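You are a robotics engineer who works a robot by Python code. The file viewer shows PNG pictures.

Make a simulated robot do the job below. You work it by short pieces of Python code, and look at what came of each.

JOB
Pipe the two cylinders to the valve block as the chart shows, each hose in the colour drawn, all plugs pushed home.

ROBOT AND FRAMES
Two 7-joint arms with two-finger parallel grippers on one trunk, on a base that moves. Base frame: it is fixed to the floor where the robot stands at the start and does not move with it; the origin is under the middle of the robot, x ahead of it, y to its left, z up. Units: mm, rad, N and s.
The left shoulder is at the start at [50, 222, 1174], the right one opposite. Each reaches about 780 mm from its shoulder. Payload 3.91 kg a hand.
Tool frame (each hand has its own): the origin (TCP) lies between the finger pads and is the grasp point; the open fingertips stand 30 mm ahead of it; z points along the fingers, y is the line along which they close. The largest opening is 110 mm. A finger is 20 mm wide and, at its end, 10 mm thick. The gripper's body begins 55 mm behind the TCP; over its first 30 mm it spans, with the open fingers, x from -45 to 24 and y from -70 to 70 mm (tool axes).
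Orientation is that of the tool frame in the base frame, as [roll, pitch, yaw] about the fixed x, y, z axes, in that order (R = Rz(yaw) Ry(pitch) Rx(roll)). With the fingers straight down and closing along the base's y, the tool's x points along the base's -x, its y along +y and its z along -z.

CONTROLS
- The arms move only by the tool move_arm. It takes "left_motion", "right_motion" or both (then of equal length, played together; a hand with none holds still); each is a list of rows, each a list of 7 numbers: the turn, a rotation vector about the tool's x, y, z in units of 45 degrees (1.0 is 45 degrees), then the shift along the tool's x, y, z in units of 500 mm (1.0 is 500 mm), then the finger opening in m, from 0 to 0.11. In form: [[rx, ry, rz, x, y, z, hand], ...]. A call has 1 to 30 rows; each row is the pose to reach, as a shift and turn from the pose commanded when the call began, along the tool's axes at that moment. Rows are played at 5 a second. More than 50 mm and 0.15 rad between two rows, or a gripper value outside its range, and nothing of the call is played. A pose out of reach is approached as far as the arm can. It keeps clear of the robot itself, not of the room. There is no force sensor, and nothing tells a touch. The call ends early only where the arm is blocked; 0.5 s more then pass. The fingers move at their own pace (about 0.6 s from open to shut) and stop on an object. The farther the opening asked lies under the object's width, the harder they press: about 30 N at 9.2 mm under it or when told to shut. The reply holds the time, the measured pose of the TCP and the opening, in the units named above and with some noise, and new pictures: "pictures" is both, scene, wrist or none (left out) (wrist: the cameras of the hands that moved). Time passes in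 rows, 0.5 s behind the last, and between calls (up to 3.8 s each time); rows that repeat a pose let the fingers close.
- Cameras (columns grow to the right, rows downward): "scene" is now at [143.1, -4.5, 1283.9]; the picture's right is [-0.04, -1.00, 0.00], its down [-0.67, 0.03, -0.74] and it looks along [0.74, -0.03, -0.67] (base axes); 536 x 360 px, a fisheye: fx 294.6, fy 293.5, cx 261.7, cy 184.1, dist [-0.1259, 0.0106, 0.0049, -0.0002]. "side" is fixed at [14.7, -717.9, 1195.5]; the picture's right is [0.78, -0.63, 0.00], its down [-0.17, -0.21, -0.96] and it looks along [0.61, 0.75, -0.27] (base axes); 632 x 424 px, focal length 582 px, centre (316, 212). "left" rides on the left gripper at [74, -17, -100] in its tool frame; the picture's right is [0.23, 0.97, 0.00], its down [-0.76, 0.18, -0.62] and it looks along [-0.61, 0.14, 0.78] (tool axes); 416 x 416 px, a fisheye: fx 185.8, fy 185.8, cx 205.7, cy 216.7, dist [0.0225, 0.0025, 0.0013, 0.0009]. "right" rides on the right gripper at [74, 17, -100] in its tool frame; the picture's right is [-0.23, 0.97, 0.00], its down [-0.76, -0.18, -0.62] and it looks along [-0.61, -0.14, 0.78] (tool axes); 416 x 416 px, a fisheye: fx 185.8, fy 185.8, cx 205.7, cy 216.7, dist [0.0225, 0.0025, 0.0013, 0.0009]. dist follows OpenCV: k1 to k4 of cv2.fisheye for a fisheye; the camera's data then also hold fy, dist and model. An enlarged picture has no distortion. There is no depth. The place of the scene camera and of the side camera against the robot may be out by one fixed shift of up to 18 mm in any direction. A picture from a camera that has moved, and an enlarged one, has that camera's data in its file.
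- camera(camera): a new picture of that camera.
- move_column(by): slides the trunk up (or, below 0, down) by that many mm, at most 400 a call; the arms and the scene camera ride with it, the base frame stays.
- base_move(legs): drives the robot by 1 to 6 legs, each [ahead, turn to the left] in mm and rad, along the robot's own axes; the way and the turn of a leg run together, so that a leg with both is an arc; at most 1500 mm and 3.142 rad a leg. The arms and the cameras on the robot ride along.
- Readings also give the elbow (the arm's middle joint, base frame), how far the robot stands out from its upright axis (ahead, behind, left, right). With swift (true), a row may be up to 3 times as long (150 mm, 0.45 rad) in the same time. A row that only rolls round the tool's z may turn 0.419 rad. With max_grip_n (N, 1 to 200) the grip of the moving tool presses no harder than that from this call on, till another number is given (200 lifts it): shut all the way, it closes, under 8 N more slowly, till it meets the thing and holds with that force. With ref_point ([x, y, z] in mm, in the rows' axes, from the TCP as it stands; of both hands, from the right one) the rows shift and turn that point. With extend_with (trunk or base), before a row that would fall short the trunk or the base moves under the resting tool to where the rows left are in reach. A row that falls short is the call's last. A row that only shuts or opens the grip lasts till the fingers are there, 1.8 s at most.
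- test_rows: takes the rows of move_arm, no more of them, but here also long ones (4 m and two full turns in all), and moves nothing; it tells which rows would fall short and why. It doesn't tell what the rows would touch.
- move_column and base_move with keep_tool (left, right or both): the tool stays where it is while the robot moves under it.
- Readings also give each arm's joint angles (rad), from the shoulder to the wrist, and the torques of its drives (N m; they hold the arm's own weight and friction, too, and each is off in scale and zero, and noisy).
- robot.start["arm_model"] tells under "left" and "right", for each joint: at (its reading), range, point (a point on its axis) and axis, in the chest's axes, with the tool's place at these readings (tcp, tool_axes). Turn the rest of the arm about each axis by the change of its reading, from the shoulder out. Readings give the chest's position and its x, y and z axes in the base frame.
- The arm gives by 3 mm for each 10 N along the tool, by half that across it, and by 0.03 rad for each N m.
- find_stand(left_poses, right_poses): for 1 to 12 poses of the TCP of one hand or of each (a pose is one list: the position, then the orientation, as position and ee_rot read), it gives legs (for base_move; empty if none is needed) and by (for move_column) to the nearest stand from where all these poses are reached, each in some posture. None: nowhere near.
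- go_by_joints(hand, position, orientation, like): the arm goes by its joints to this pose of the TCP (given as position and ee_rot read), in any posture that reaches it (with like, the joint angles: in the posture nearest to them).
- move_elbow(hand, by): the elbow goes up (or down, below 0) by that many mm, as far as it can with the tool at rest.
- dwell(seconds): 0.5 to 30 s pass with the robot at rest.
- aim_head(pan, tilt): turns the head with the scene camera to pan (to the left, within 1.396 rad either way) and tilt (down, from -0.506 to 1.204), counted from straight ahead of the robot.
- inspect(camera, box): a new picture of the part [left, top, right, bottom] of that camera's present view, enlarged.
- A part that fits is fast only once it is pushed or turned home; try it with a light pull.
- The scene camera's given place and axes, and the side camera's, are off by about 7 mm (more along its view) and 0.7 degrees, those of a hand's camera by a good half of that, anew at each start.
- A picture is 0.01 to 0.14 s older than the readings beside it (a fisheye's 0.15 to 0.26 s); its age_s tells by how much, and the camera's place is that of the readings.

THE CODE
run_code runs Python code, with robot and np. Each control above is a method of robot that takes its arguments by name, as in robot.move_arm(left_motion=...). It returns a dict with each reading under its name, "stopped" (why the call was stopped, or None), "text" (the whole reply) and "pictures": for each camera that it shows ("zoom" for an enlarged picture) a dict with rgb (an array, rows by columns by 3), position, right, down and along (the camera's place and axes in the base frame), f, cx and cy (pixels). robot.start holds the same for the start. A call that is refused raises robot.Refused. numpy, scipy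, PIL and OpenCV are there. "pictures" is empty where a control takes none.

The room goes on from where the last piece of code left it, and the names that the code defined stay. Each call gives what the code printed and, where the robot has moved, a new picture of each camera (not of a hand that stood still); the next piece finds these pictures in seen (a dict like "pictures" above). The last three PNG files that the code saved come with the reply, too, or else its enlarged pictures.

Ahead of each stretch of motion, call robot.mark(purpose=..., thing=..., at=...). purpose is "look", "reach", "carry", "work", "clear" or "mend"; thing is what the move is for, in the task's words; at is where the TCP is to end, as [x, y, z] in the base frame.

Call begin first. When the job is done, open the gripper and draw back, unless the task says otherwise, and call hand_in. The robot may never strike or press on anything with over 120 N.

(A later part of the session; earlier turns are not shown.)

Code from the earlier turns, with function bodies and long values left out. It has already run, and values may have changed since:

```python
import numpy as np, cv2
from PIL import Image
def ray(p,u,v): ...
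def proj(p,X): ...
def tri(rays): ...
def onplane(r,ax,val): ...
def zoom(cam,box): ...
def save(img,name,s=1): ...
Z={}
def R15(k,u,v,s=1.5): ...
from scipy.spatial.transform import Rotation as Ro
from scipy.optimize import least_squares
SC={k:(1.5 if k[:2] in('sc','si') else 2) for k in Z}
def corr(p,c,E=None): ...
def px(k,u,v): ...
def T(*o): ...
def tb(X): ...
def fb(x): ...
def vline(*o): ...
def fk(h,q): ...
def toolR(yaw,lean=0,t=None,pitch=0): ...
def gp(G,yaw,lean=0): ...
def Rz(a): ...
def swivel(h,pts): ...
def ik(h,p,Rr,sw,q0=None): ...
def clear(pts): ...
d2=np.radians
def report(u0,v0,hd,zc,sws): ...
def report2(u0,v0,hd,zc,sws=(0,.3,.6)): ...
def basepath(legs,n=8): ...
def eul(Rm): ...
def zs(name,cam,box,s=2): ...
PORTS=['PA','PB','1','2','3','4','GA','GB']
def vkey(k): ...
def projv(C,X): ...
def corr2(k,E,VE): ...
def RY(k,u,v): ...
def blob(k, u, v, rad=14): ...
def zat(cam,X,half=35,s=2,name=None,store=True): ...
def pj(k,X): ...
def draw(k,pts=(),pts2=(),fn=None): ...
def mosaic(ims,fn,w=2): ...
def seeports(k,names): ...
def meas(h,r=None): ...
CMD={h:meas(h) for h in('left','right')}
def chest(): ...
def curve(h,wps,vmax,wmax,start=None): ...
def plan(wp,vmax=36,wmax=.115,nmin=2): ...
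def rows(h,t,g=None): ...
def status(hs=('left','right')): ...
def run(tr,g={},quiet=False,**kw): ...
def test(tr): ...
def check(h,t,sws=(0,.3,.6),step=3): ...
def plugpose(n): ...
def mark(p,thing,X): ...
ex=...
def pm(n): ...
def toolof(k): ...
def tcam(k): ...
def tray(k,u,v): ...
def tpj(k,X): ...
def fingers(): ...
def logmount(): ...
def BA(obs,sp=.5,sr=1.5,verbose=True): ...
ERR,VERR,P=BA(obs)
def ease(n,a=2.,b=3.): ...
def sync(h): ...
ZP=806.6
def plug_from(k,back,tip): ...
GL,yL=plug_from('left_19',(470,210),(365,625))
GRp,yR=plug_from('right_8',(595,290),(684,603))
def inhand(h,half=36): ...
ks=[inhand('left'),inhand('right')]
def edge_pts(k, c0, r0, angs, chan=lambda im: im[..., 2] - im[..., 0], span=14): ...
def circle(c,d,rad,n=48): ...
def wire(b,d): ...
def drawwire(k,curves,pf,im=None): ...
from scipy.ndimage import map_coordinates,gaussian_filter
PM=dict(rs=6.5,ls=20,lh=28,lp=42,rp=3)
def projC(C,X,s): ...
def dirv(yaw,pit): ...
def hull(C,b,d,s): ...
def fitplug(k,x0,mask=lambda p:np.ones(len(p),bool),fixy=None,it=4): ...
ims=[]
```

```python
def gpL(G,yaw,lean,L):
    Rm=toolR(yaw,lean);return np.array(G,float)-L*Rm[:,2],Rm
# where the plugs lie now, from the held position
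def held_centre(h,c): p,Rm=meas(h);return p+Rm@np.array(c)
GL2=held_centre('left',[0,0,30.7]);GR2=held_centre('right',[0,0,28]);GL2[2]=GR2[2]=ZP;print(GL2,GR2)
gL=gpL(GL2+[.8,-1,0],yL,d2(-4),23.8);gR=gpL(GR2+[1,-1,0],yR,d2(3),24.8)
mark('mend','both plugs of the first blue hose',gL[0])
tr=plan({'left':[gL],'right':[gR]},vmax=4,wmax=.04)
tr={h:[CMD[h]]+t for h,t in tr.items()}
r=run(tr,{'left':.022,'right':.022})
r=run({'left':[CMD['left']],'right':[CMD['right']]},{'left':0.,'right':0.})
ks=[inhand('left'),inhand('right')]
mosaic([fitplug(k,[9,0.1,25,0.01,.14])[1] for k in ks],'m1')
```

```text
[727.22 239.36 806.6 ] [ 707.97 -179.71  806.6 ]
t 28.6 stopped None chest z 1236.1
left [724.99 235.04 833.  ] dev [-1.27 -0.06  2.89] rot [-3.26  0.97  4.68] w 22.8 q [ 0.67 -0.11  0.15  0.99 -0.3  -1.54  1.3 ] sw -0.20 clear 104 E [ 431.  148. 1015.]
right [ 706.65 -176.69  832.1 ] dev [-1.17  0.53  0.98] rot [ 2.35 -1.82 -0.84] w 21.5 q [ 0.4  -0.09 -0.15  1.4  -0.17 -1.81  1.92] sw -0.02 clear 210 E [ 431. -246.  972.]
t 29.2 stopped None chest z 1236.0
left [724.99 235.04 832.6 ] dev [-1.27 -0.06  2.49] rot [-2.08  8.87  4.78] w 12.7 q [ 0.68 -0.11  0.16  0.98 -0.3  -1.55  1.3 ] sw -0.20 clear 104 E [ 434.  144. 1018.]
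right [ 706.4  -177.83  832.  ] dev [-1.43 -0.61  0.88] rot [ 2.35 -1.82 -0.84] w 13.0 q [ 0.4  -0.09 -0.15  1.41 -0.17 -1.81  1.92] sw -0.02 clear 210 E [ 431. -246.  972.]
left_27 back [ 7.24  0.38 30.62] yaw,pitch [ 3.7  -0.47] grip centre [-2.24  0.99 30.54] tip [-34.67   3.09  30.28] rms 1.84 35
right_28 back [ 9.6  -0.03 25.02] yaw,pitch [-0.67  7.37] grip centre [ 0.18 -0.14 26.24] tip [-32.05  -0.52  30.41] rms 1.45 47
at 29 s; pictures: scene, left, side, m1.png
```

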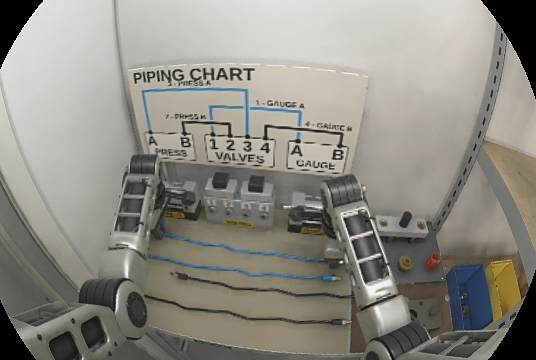

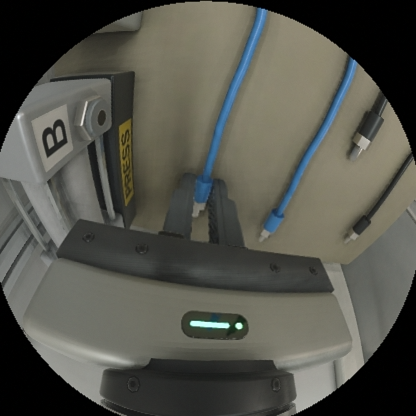

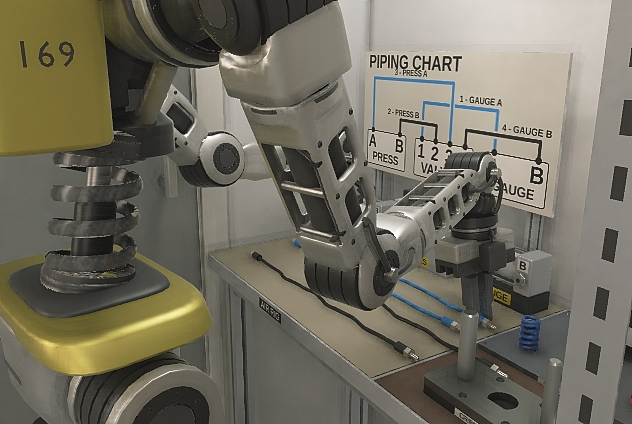

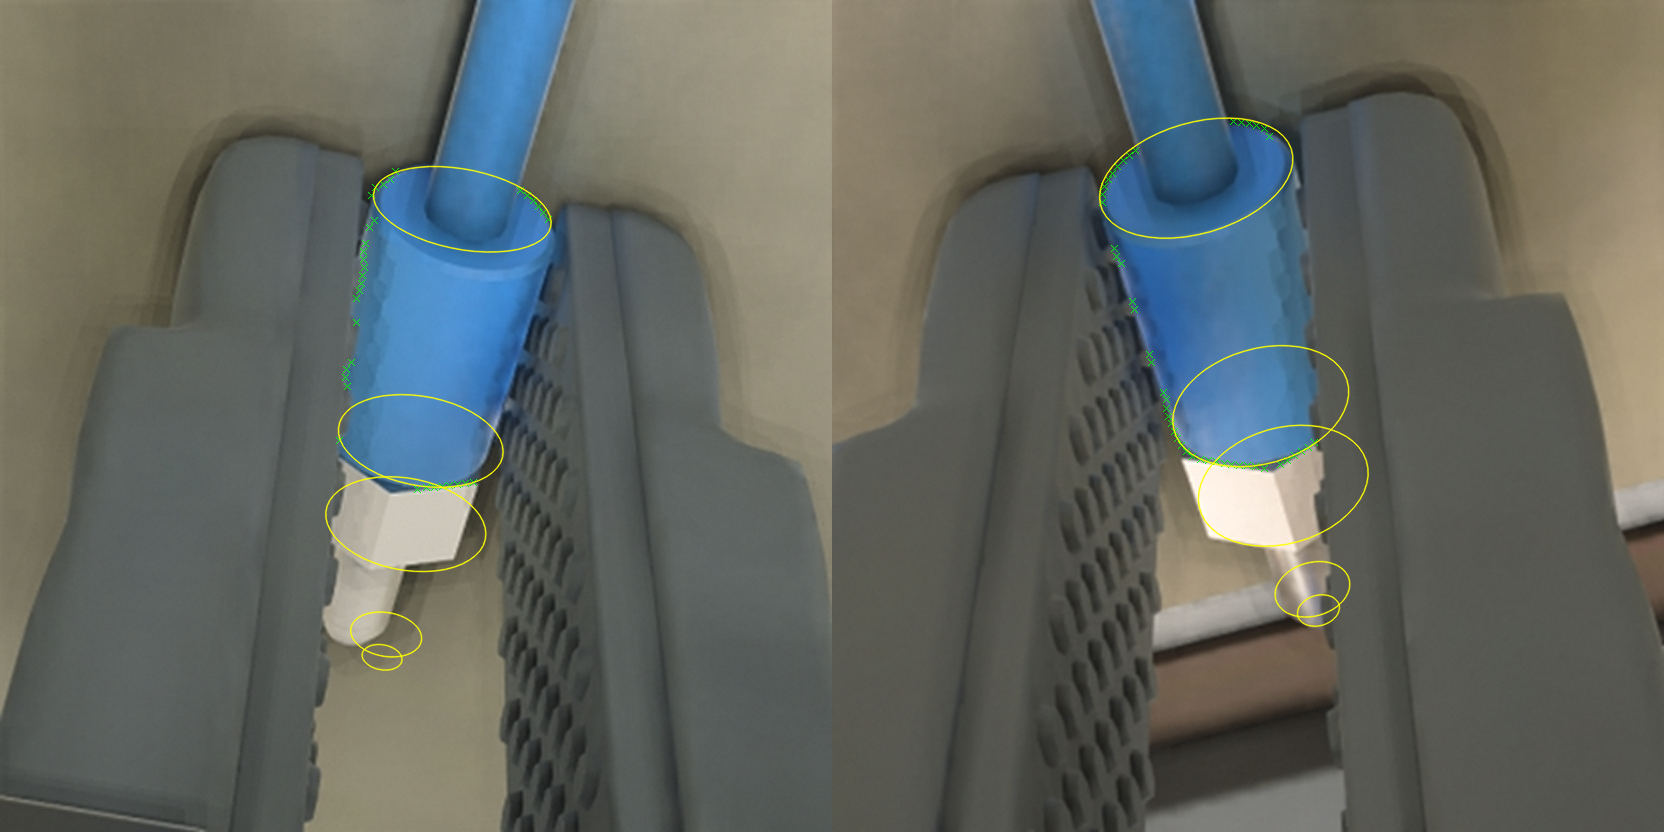

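```python
LG=26
PT={n:tb(P[n]) for n in PORTS}
def carry_wps(G,yw,port,sgn,lean0,lean1=0,gap=13):
    e=PT[port]+[-gap-32.5,0,0]
    return [gp(G+[-8,-sgn*4,24],yw,d2(lean0)),gp([700,(G[1]+e[1])/2,857],yw/2,d2((lean0+lean1)/2)),gp([716,e[1]+sgn*6,856.5],yw*.1,d2(lean1)),gp(e,0,d2(lean1))]
wp={'left':carry_wps(GL2,yL,'1',1,-9),'right':carry_wps(GR2,yR,'GA',-1,9)}
tr=plan(wp,vmax=22,wmax=.105);check('left',tr['left'],(0,.3));check('right',tr['right'],(0,.3));test(tr)
mark('carry','first blue hose to valve port 1 and GAUGE A',wp['left'][-1][0])
r=run(tr)
```

```text
left sw 0  0.38/104 0.34/106 0.27/112 0.23/121 0.23/134 0.26/142 0.26/142
left sw 0.3  0.44/66 0.34/62 0.28/66 0.25/72 0.25/84 0.28/95 0.32/101
right sw 0  0.19/210 0.15/211 0.13/212 0.13/212 0.14/212 0.19/212 0.23/212
right sw 0.3  0.19/183 0.13/182 0.12/185 0.14/189 0.15/197 0.20/202 0.24/202
19 rows: every row is in reach
t 33.4 stopped None chest z 1237.0
left [729.58 109.93 882.3 ] dev [-0.28  0.22  0.99] rot [ 3.56  0.62 -2.67] w 0.0 q [ 0.64 -0.08 -0.29  1.21  0.1  -1.71  0.13] sw 0.12 clear 127 E [ 423.  146. 1010.]
right [729.29 -84.43 881.6 ] dev [-0.16 -0.69  0.23] rot [4.55 3.63 2.47] w 0.0 q [ 0.62  0.04 -0.55  1.35  0.27 -1.76  0.7 ] sw 0.36 clear 198 E [ 490. -264. 1002.]
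at 33 s; pictures: scene, right, left, side
```

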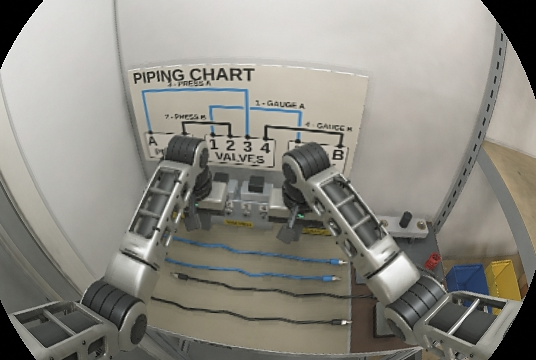

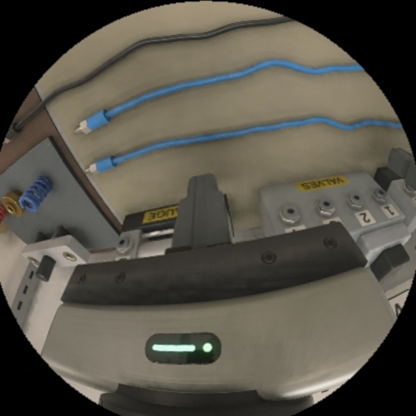

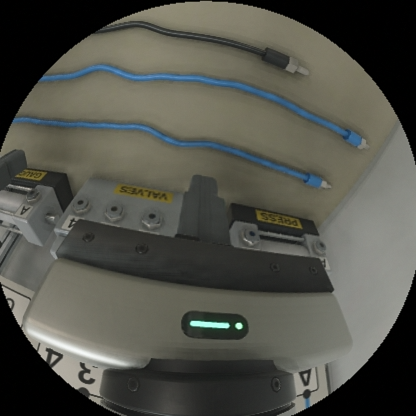

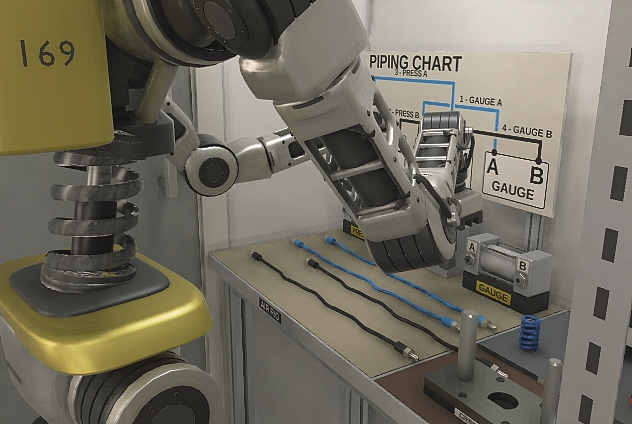

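```python
ks=[zat('left',pm('b1L'),30),zat('right',pm('b1R'),30),inhand('left',30),inhand('right',30)]
mosaic([draw(k,[pj(k,P[n]) for n in P],[],'') for k in ks],'m1');print(ks)
pR,RR=meas('right');pL,RL=meas('left')
ks2=[zat('left',fb(pR+20*RR[:,2]),30),zat('right',fb(pL+20*RL[:,2]),30),zat('side',fb(pR+10*RR[:,2]),35,1.3)]
mosaic([draw(k,[pj(k,fb(p+Rm@np.array([x,0,30]))) for p,Rm in[(pR,RR),(pL,RL)] for x in(-10,10)],[],'') for k in ks2],'m2');print(ks2)
```

```text
['left_29', 'right_30', 'left_31', 'right_32']
['left_33', 'right_34', 'side_35']
at 33 s; pictures: m1.png, m2.png
```

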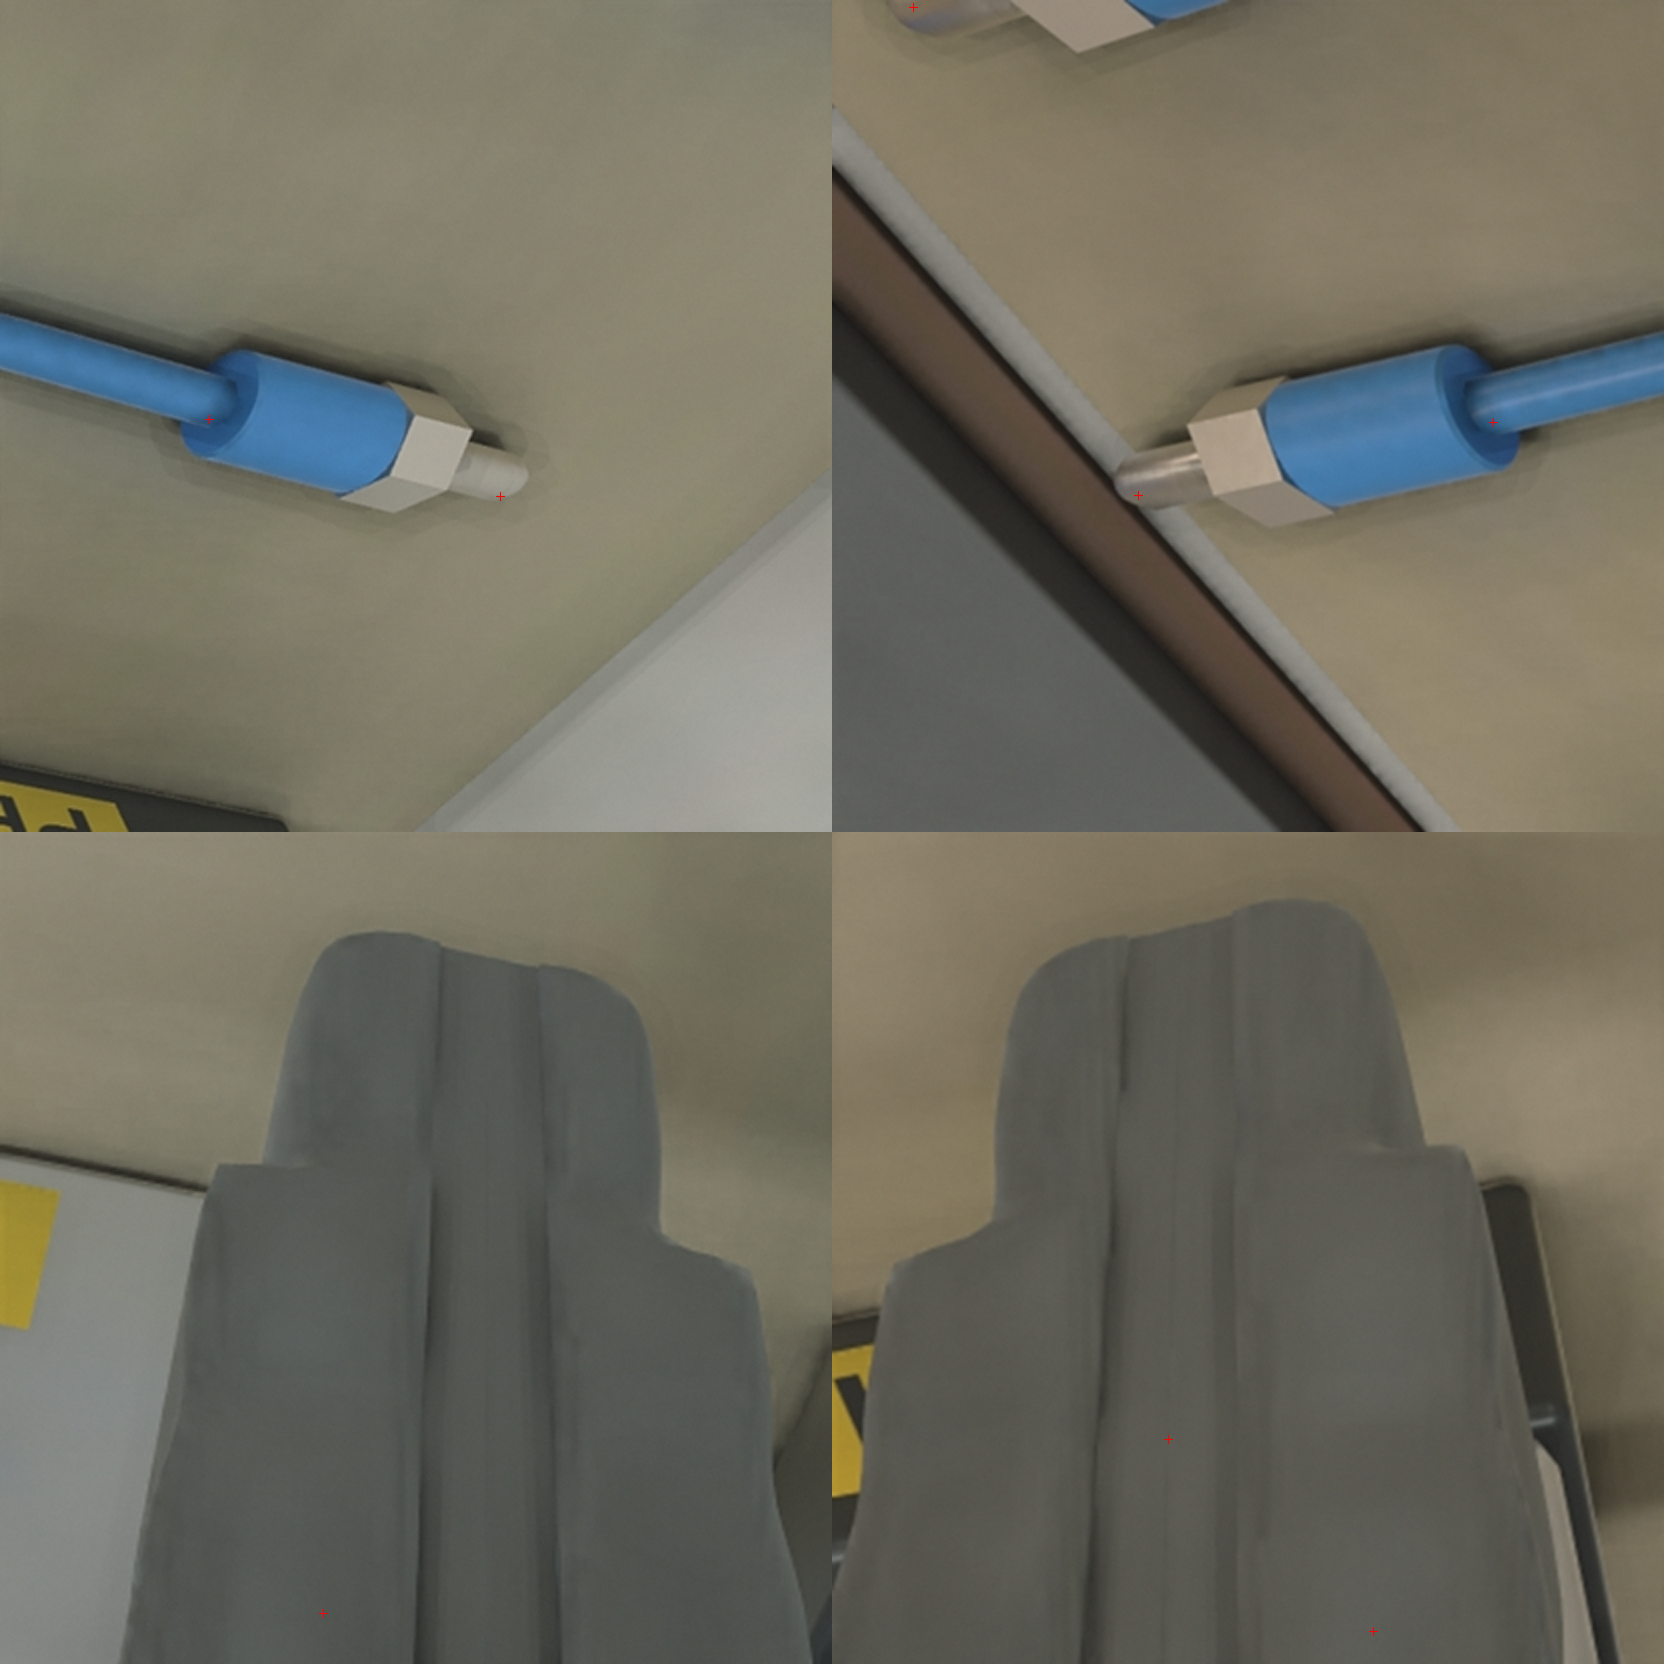

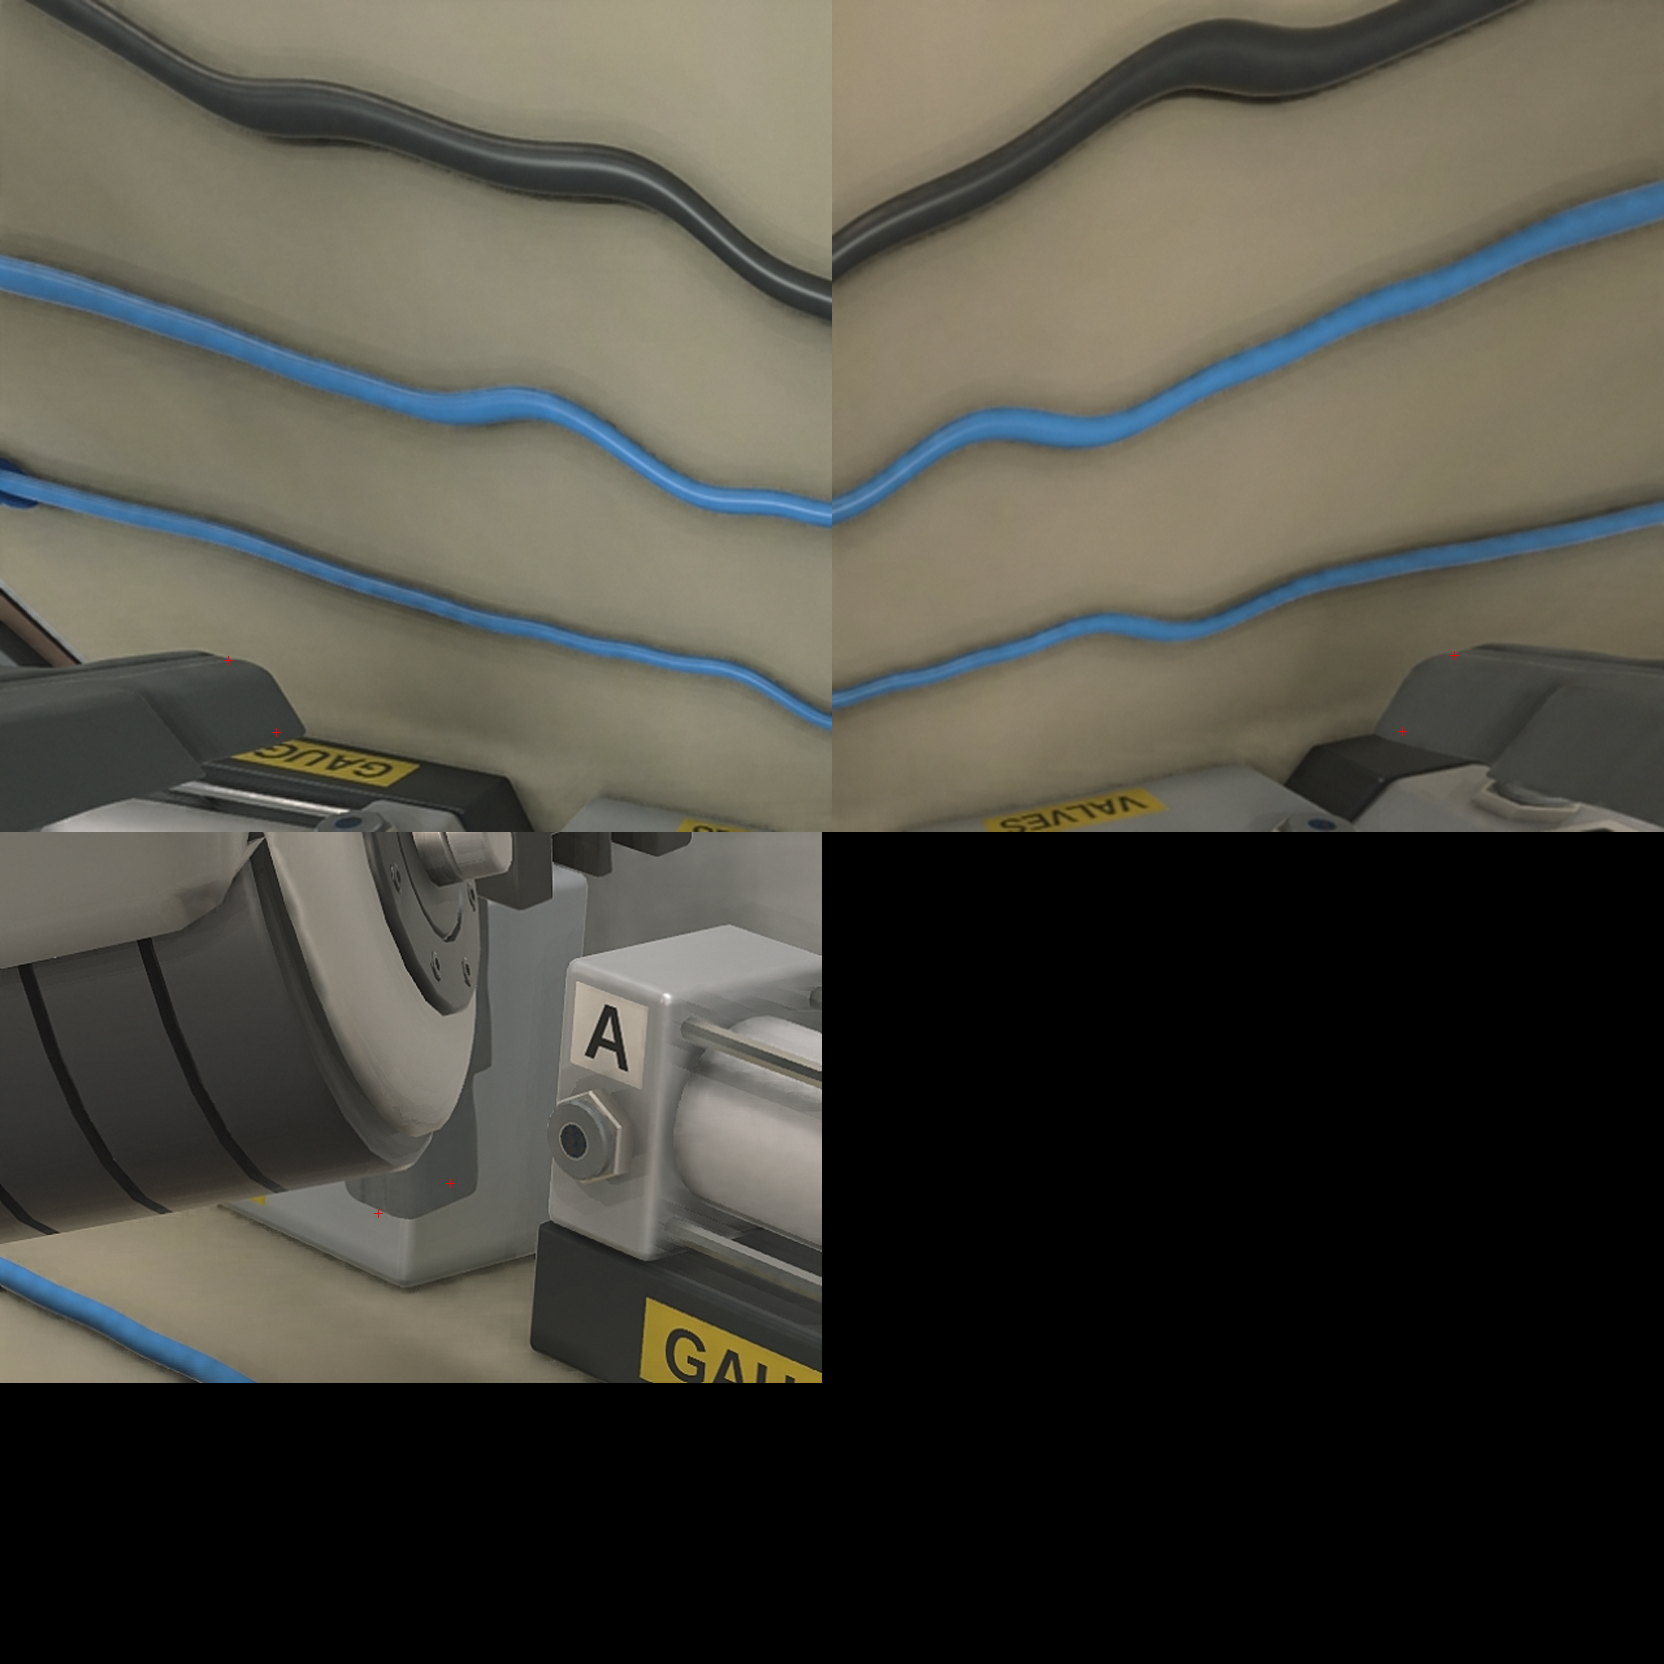

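```python
for n,o in ex.items() if isinstance(ex,dict) else []:
    X,e=T(*o);print(n,tb(X),e)
def box(p,Rm,x0,x1,y0,y1,z0,z1):
    c=lambda x,y,z:fb(p+Rm@np.array([x,y,z]))
    return [np.array([c(x0,y0,z),c(x1,y0,z),c(x1,y1,z),c(x0,y1,z),c(x0,y0,z)]) for z in(z0,z1)]
k1=zat('side',fb(pR-70*RR[:,2]),40,1.5)
im1=drawwire(k1,box(pR,RR,-45,24,-70,70,-55,-85),pj)
p=robot.camera(camera='left')['pictures']['left'];save(p,'l.png',3)
k2=zat('scene',fb([800,50,925]),45,1.5)
mosaic([im1,draw(k2,fn='')],'m1')
```

```text
benchFL [482.88 307.98 803.82] [3.5 0.4 3.2]
handle_top [ 412.23  291.46 1269.22] [0.9 0.9]
handle_bot [410.91 290.   930.52] [1.3 1.6 1.3]
handle_mountTop [ 409.86  342.27 1249.95] [0.1 0.1]
handle_mountBot [407.88 338.08 951.69] [1.8 1.8]
chartTL [ 835.44  287.25 1185.97] [0.9 0.9]
chartTR [ 840.05 -184.8  1184.73] [1.3 1.3]
chartBL [840.52 291.68 944.59] [1.5 1.5]
chartBR [ 835.69 -188.56  947.67] [2.6 1.2 2. ]
pin1 [ 557.6  -296.23  902.3 ] [0.6 0.6]
pin2 [ 556.4  -407.5   895.78] [1.2 1.2]
spring [ 696.31 -275.87  850.83] [0.3 0.1 0.3]
knob1FR [795.32  73.56 934.55] [0.4 0.4]
valveFR [788.96 -27.96 889.11] [0.4 0.4]
vtopFR [792.9   55.53 911.7 ] [1.4 1.4]
GBtopFR [ 788.24 -198.13  888.63] [0.2 0.2]
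PAtopFR [789.99 262.41 888.49] [0. 0.]
at 33 s; pictures: l.png, m1.png
```

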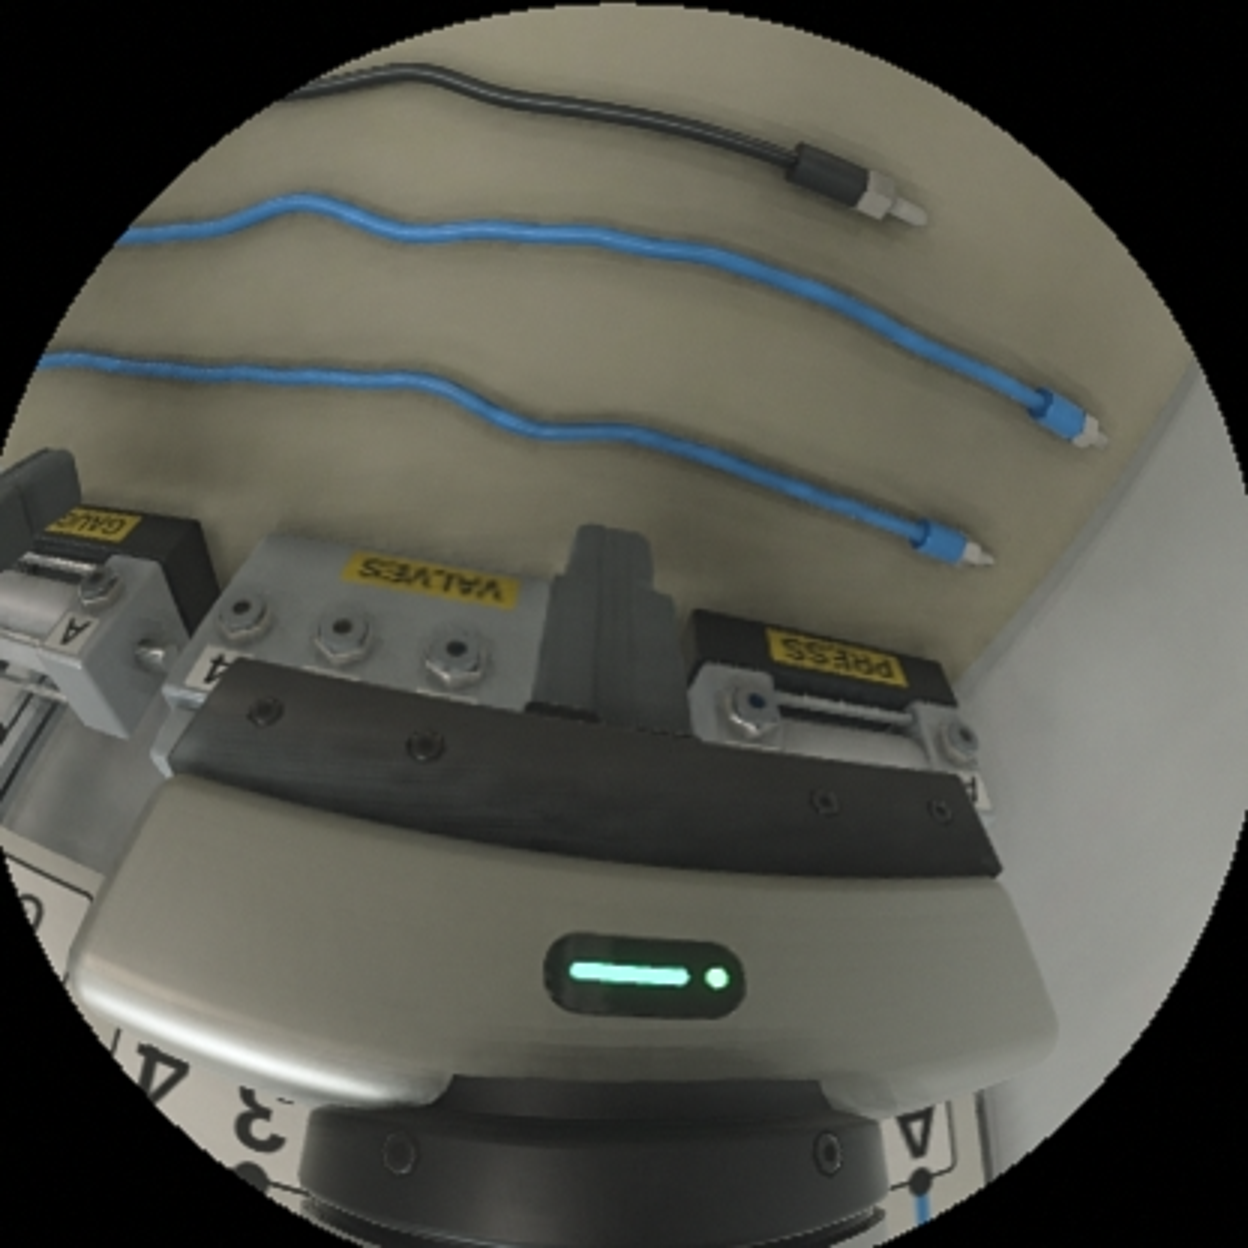

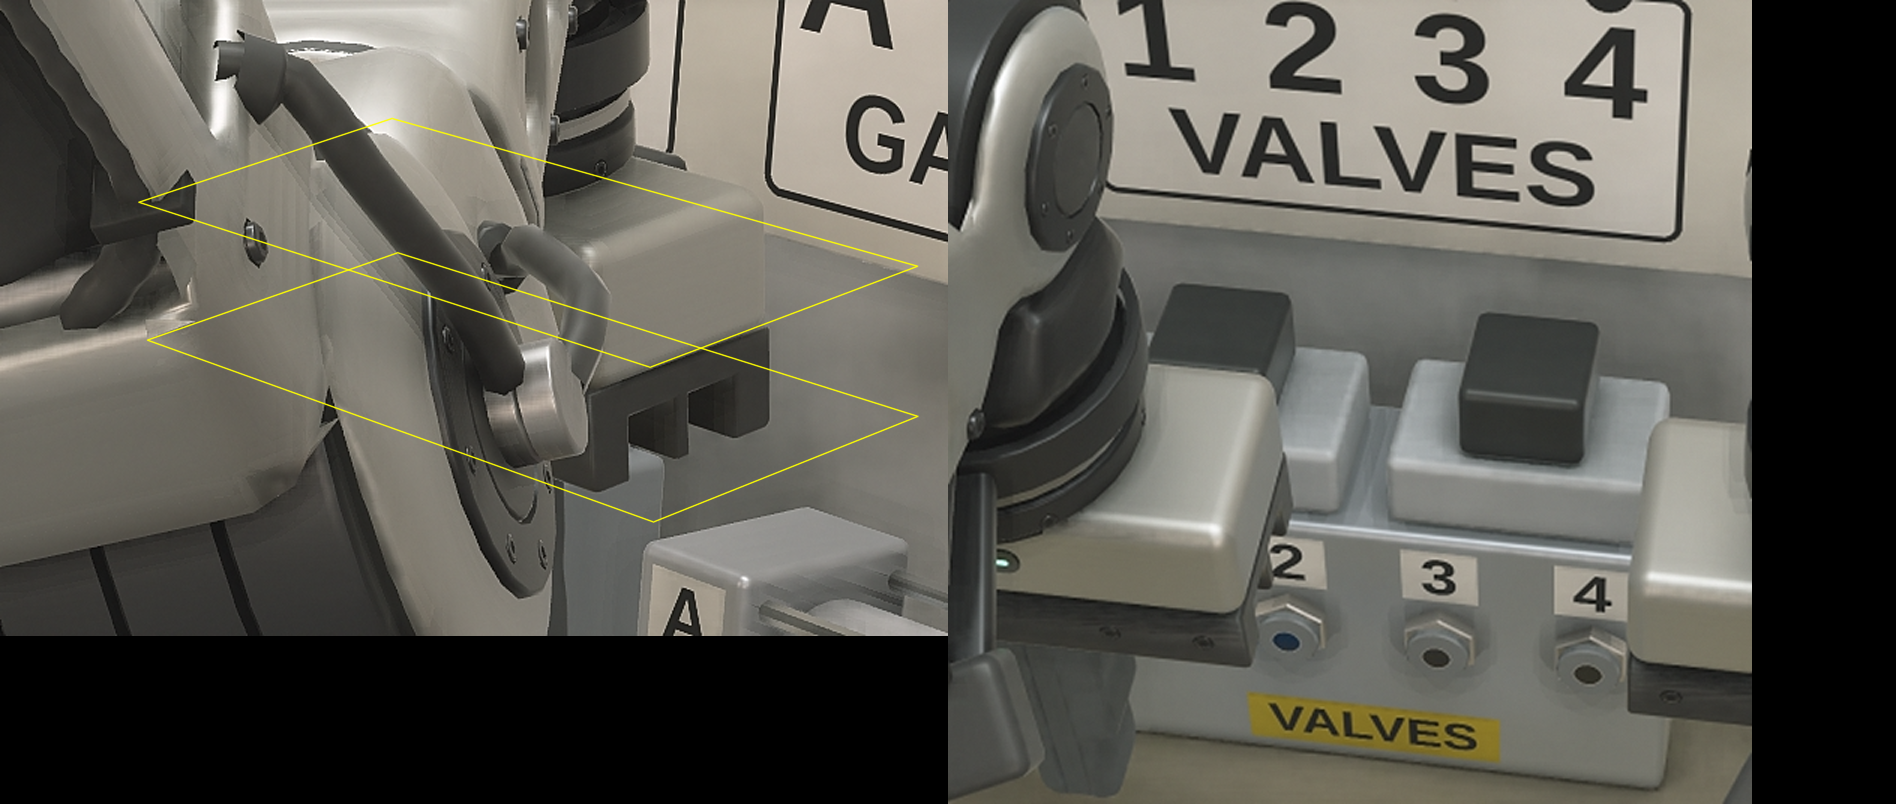

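```python
TILT=0.;LG=23.5;GB=11.
def plug_from(k,back,tip):
    b=tb(onplane(RY(k,*back),2,ZP));t=tb(onplane(RY(k,*tip),2,ZP));d=(t-b)/np.linalg.norm(t-b);print(b,t,np.linalg.norm(t-b));return (b+t)/2+(GB-21)*d,np.arctan2(d[1],d[0])
GL,yL=plug_from('left_29',(221,403),(515,476));GRp,yR=plug_from('right_30',(1478-832,406),(1128-832,484))
print(GL,np.degrees(yL),GRp,np.degrees(yR))
def reach_wps(G,yw,frm,sgn,lean=0):
    return [gp([706,frm*.6+G[1]*.4,857],yw*.45,d2(-sgn*4)),gp(G+[-6,-sgn*4,28],yw,d2(-sgn*4)),gp(G+[0,0,10],yw,d2(lean)),gpL(G,yw,d2(lean),22.0)]
wp={'left':reach_wps(GL,yL,110,1),'right':reach_wps(GRp,yR,-84,-1)}
tr=plan(wp,vmax=24,wmax=.12);check('left',tr['left'],(0,.3));check('right',tr['right'],(0,.3));test(tr)
mark('mend','both plugs of the first blue hose',wp['left'][-1][0])
r=run(tr,{'left':.026,'right':.026})
ks=[inhand('left',42),inhand('right',42)]
ims=[fitplug(k,[11,0.1,23.5,0.01,.001])[1] for k in ks]
pR,RR=meas('right');k1=zat('side',fb(pR-35*RR[:,2]),48,1.5)
mosaic(ims,'m1');Image.fromarray(drawwire(k1,box(pR,RR,-45,24,-20,20,-55,-85)+box(pR,RR,-10,10,-23,23,30,30),pj)).save('m2.png')
```

```text
[722.53 228.79 806.6 ] [723.06 270.   806.6 ] 41.221851222249555
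[ 708.1  -170.86  806.6 ] [ 706.94 -212.16  806.6 ] 41.32026719428105
[722.67 239.4  806.6 ] 89.27293002651135 [ 707.8  -181.52  806.6 ] -91.60915387001957
left sw 0  0.26/142 0.22/132 0.18/121 0.20/110 0.25/95 0.33/76 0.41/74
left sw 0.3  0.31/100 0.25/87 0.22/75 0.23/65 0.28/56 0.35/54 0.43/64
right sw 0  0.22/211 0.16/211 0.12/210 0.11/209 0.12/207 0.15/206 0.20/205
right sw 0.3  0.24/201 0.18/196 0.15/190 0.14/183 0.14/174 0.17/168 0.23/172
19 rows: every row is in reach
t 37.5 stopped None chest z 1237.0
left [722.88 239.01 831.  ] dev [ 0.21 -0.39  2.4 ] rot [-2.03 -2.57 -0.08] w 26.1 q [ 0.75 -0.06  0.2   0.86 -0.18 -1.59  1.28] sw -0.20 clear 74 E [ 444.  162. 1033.]
right [ 705.94 -180.61  830.  ] dev [-1.86  0.91  1.4 ] rot [ 3.02  0.5  -2.28] w 26.1 q [ 0.4  -0.08 -0.06  1.41 -0.05 -1.81  1.84] sw -0.06 clear 208 E [ 430. -251.  969.]
left_38 back [ 9.78  0.49 25.67] yaw,pitch [-0.73 -0.93] grip centre [ 0.29  0.37 25.52] tip [-32.21  -0.04  24.99] rms 1.74 84
right_39 back [10.15  0.83 23.77] yaw,pitch [ 0.31 -1.92] grip centre [ 0.66  0.89 23.45] tip [-31.82   1.06  22.36] rms 1.72 74
at 38 s; pictures: scene, right, left, side, m1.png, m2.png
```

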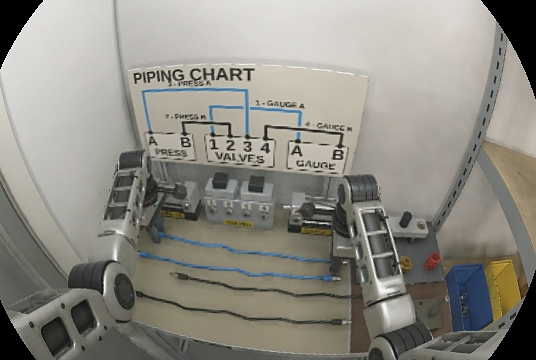

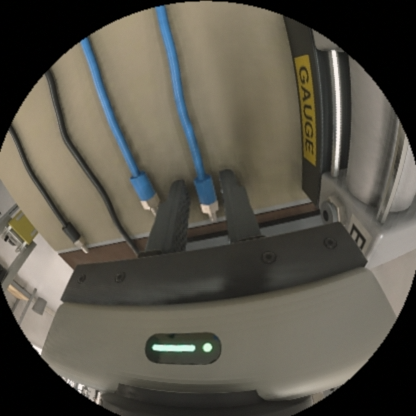

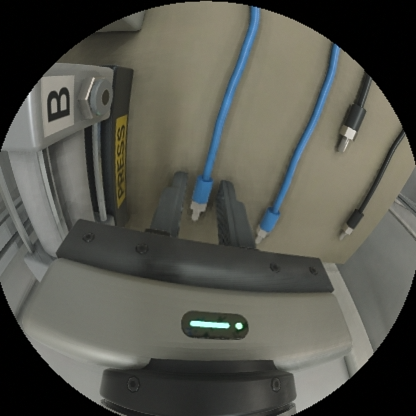

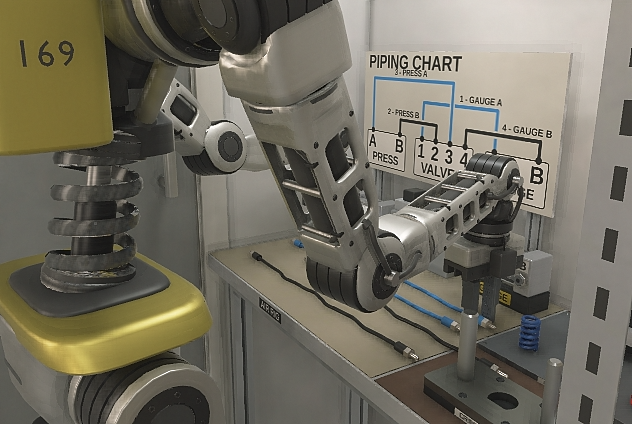

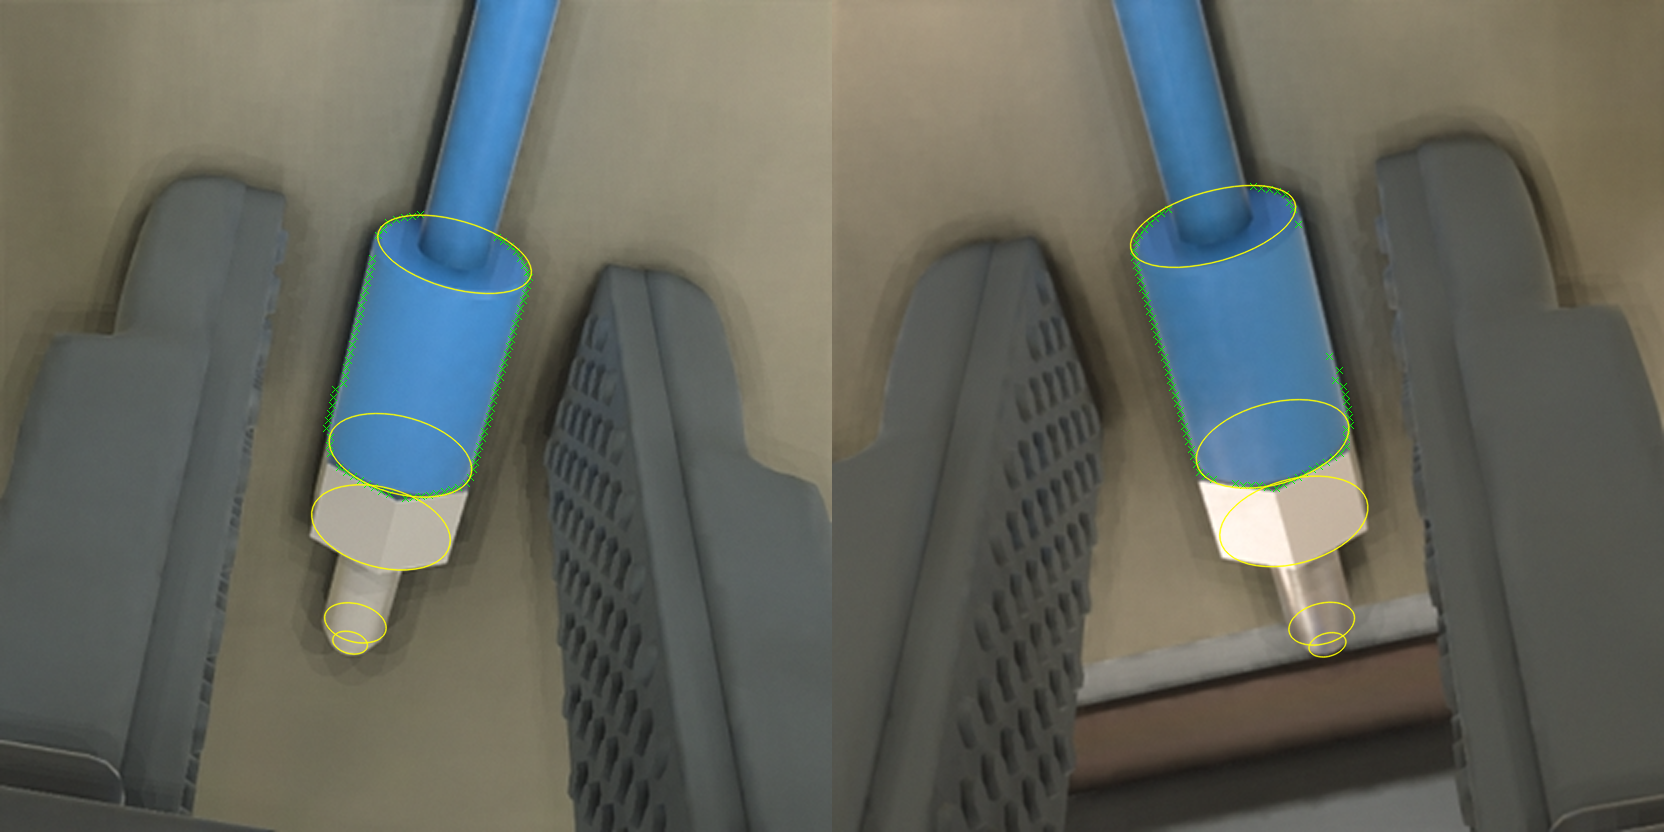

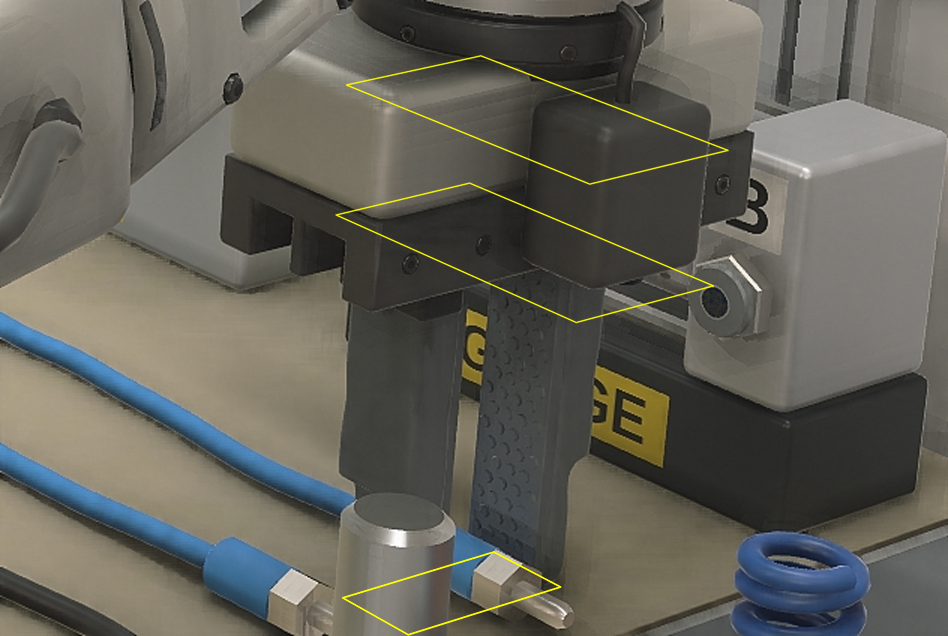

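```python
mark('mend','both plugs of the first blue hose',CMD['left'][0])
r=run({'left':[CMD['left']],'right':[CMD['right']]},{'left':0.,'right':0.})
def shifted(h,d): return (CMD[h][0]+np.array(d,float),CMD[h][1])
wp={'left':[shifted('left',[-3,0,14])],'right':[shifted('right',[-3,0,14])]}
mark('carry','first blue hose',wp['left'][-1][0])
r=run(plan(wp,vmax=8))
ks=[inhand('left',36),inhand('right',36)]
mosaic([draw(k,[],[tpj(k,[x,0,23.5]) for x in(-31,11)],'') for k in ks],'m1')
```

```text
t 38.1 stopped None chest z 1237.4
left [722.44 239.26 830.9 ] dev [-0.22 -0.14  2.3 ] rot [-0.03 -2.59 -0.09] w 13.2 q [ 0.75 -0.06  0.2   0.86 -0.18 -1.59  1.28] sw -0.20 clear 73 E [ 446.  167. 1034.]
right [ 705.79 -181.03  830.2 ] dev [-2.01  0.49  1.6 ] rot [ 4.92 -2.73 -0.29] w 13.0 q [ 0.39 -0.08 -0.06  1.41 -0.05 -1.81  1.84] sw -0.06 clear 209 E [ 430. -251.  969.]
t 39.2 stopped None chest z 1236.3
left [719.69 237.9  842.4 ] dev [ 0.02 -1.49 -0.2 ] rot [-2.06 -4.57 -0.08] w 13.2 q [ 0.73 -0.07  0.2   0.94 -0.18 -1.65  1.27] sw -0.20 clear 74 E [ 443.  159. 1030.]
right [ 704.33 -181.41  841.9 ] dev [-0.47  0.1  -0.7 ] rot [ 4.99 -0.55 -1.28] w 13.0 q [ 0.4  -0.08 -0.05  1.46 -0.05 -1.85  1.84] sw -0.06 clear 209 E [ 430. -251.  969.]
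at 39 s; pictures: scene, right, left, side, m1.png
```

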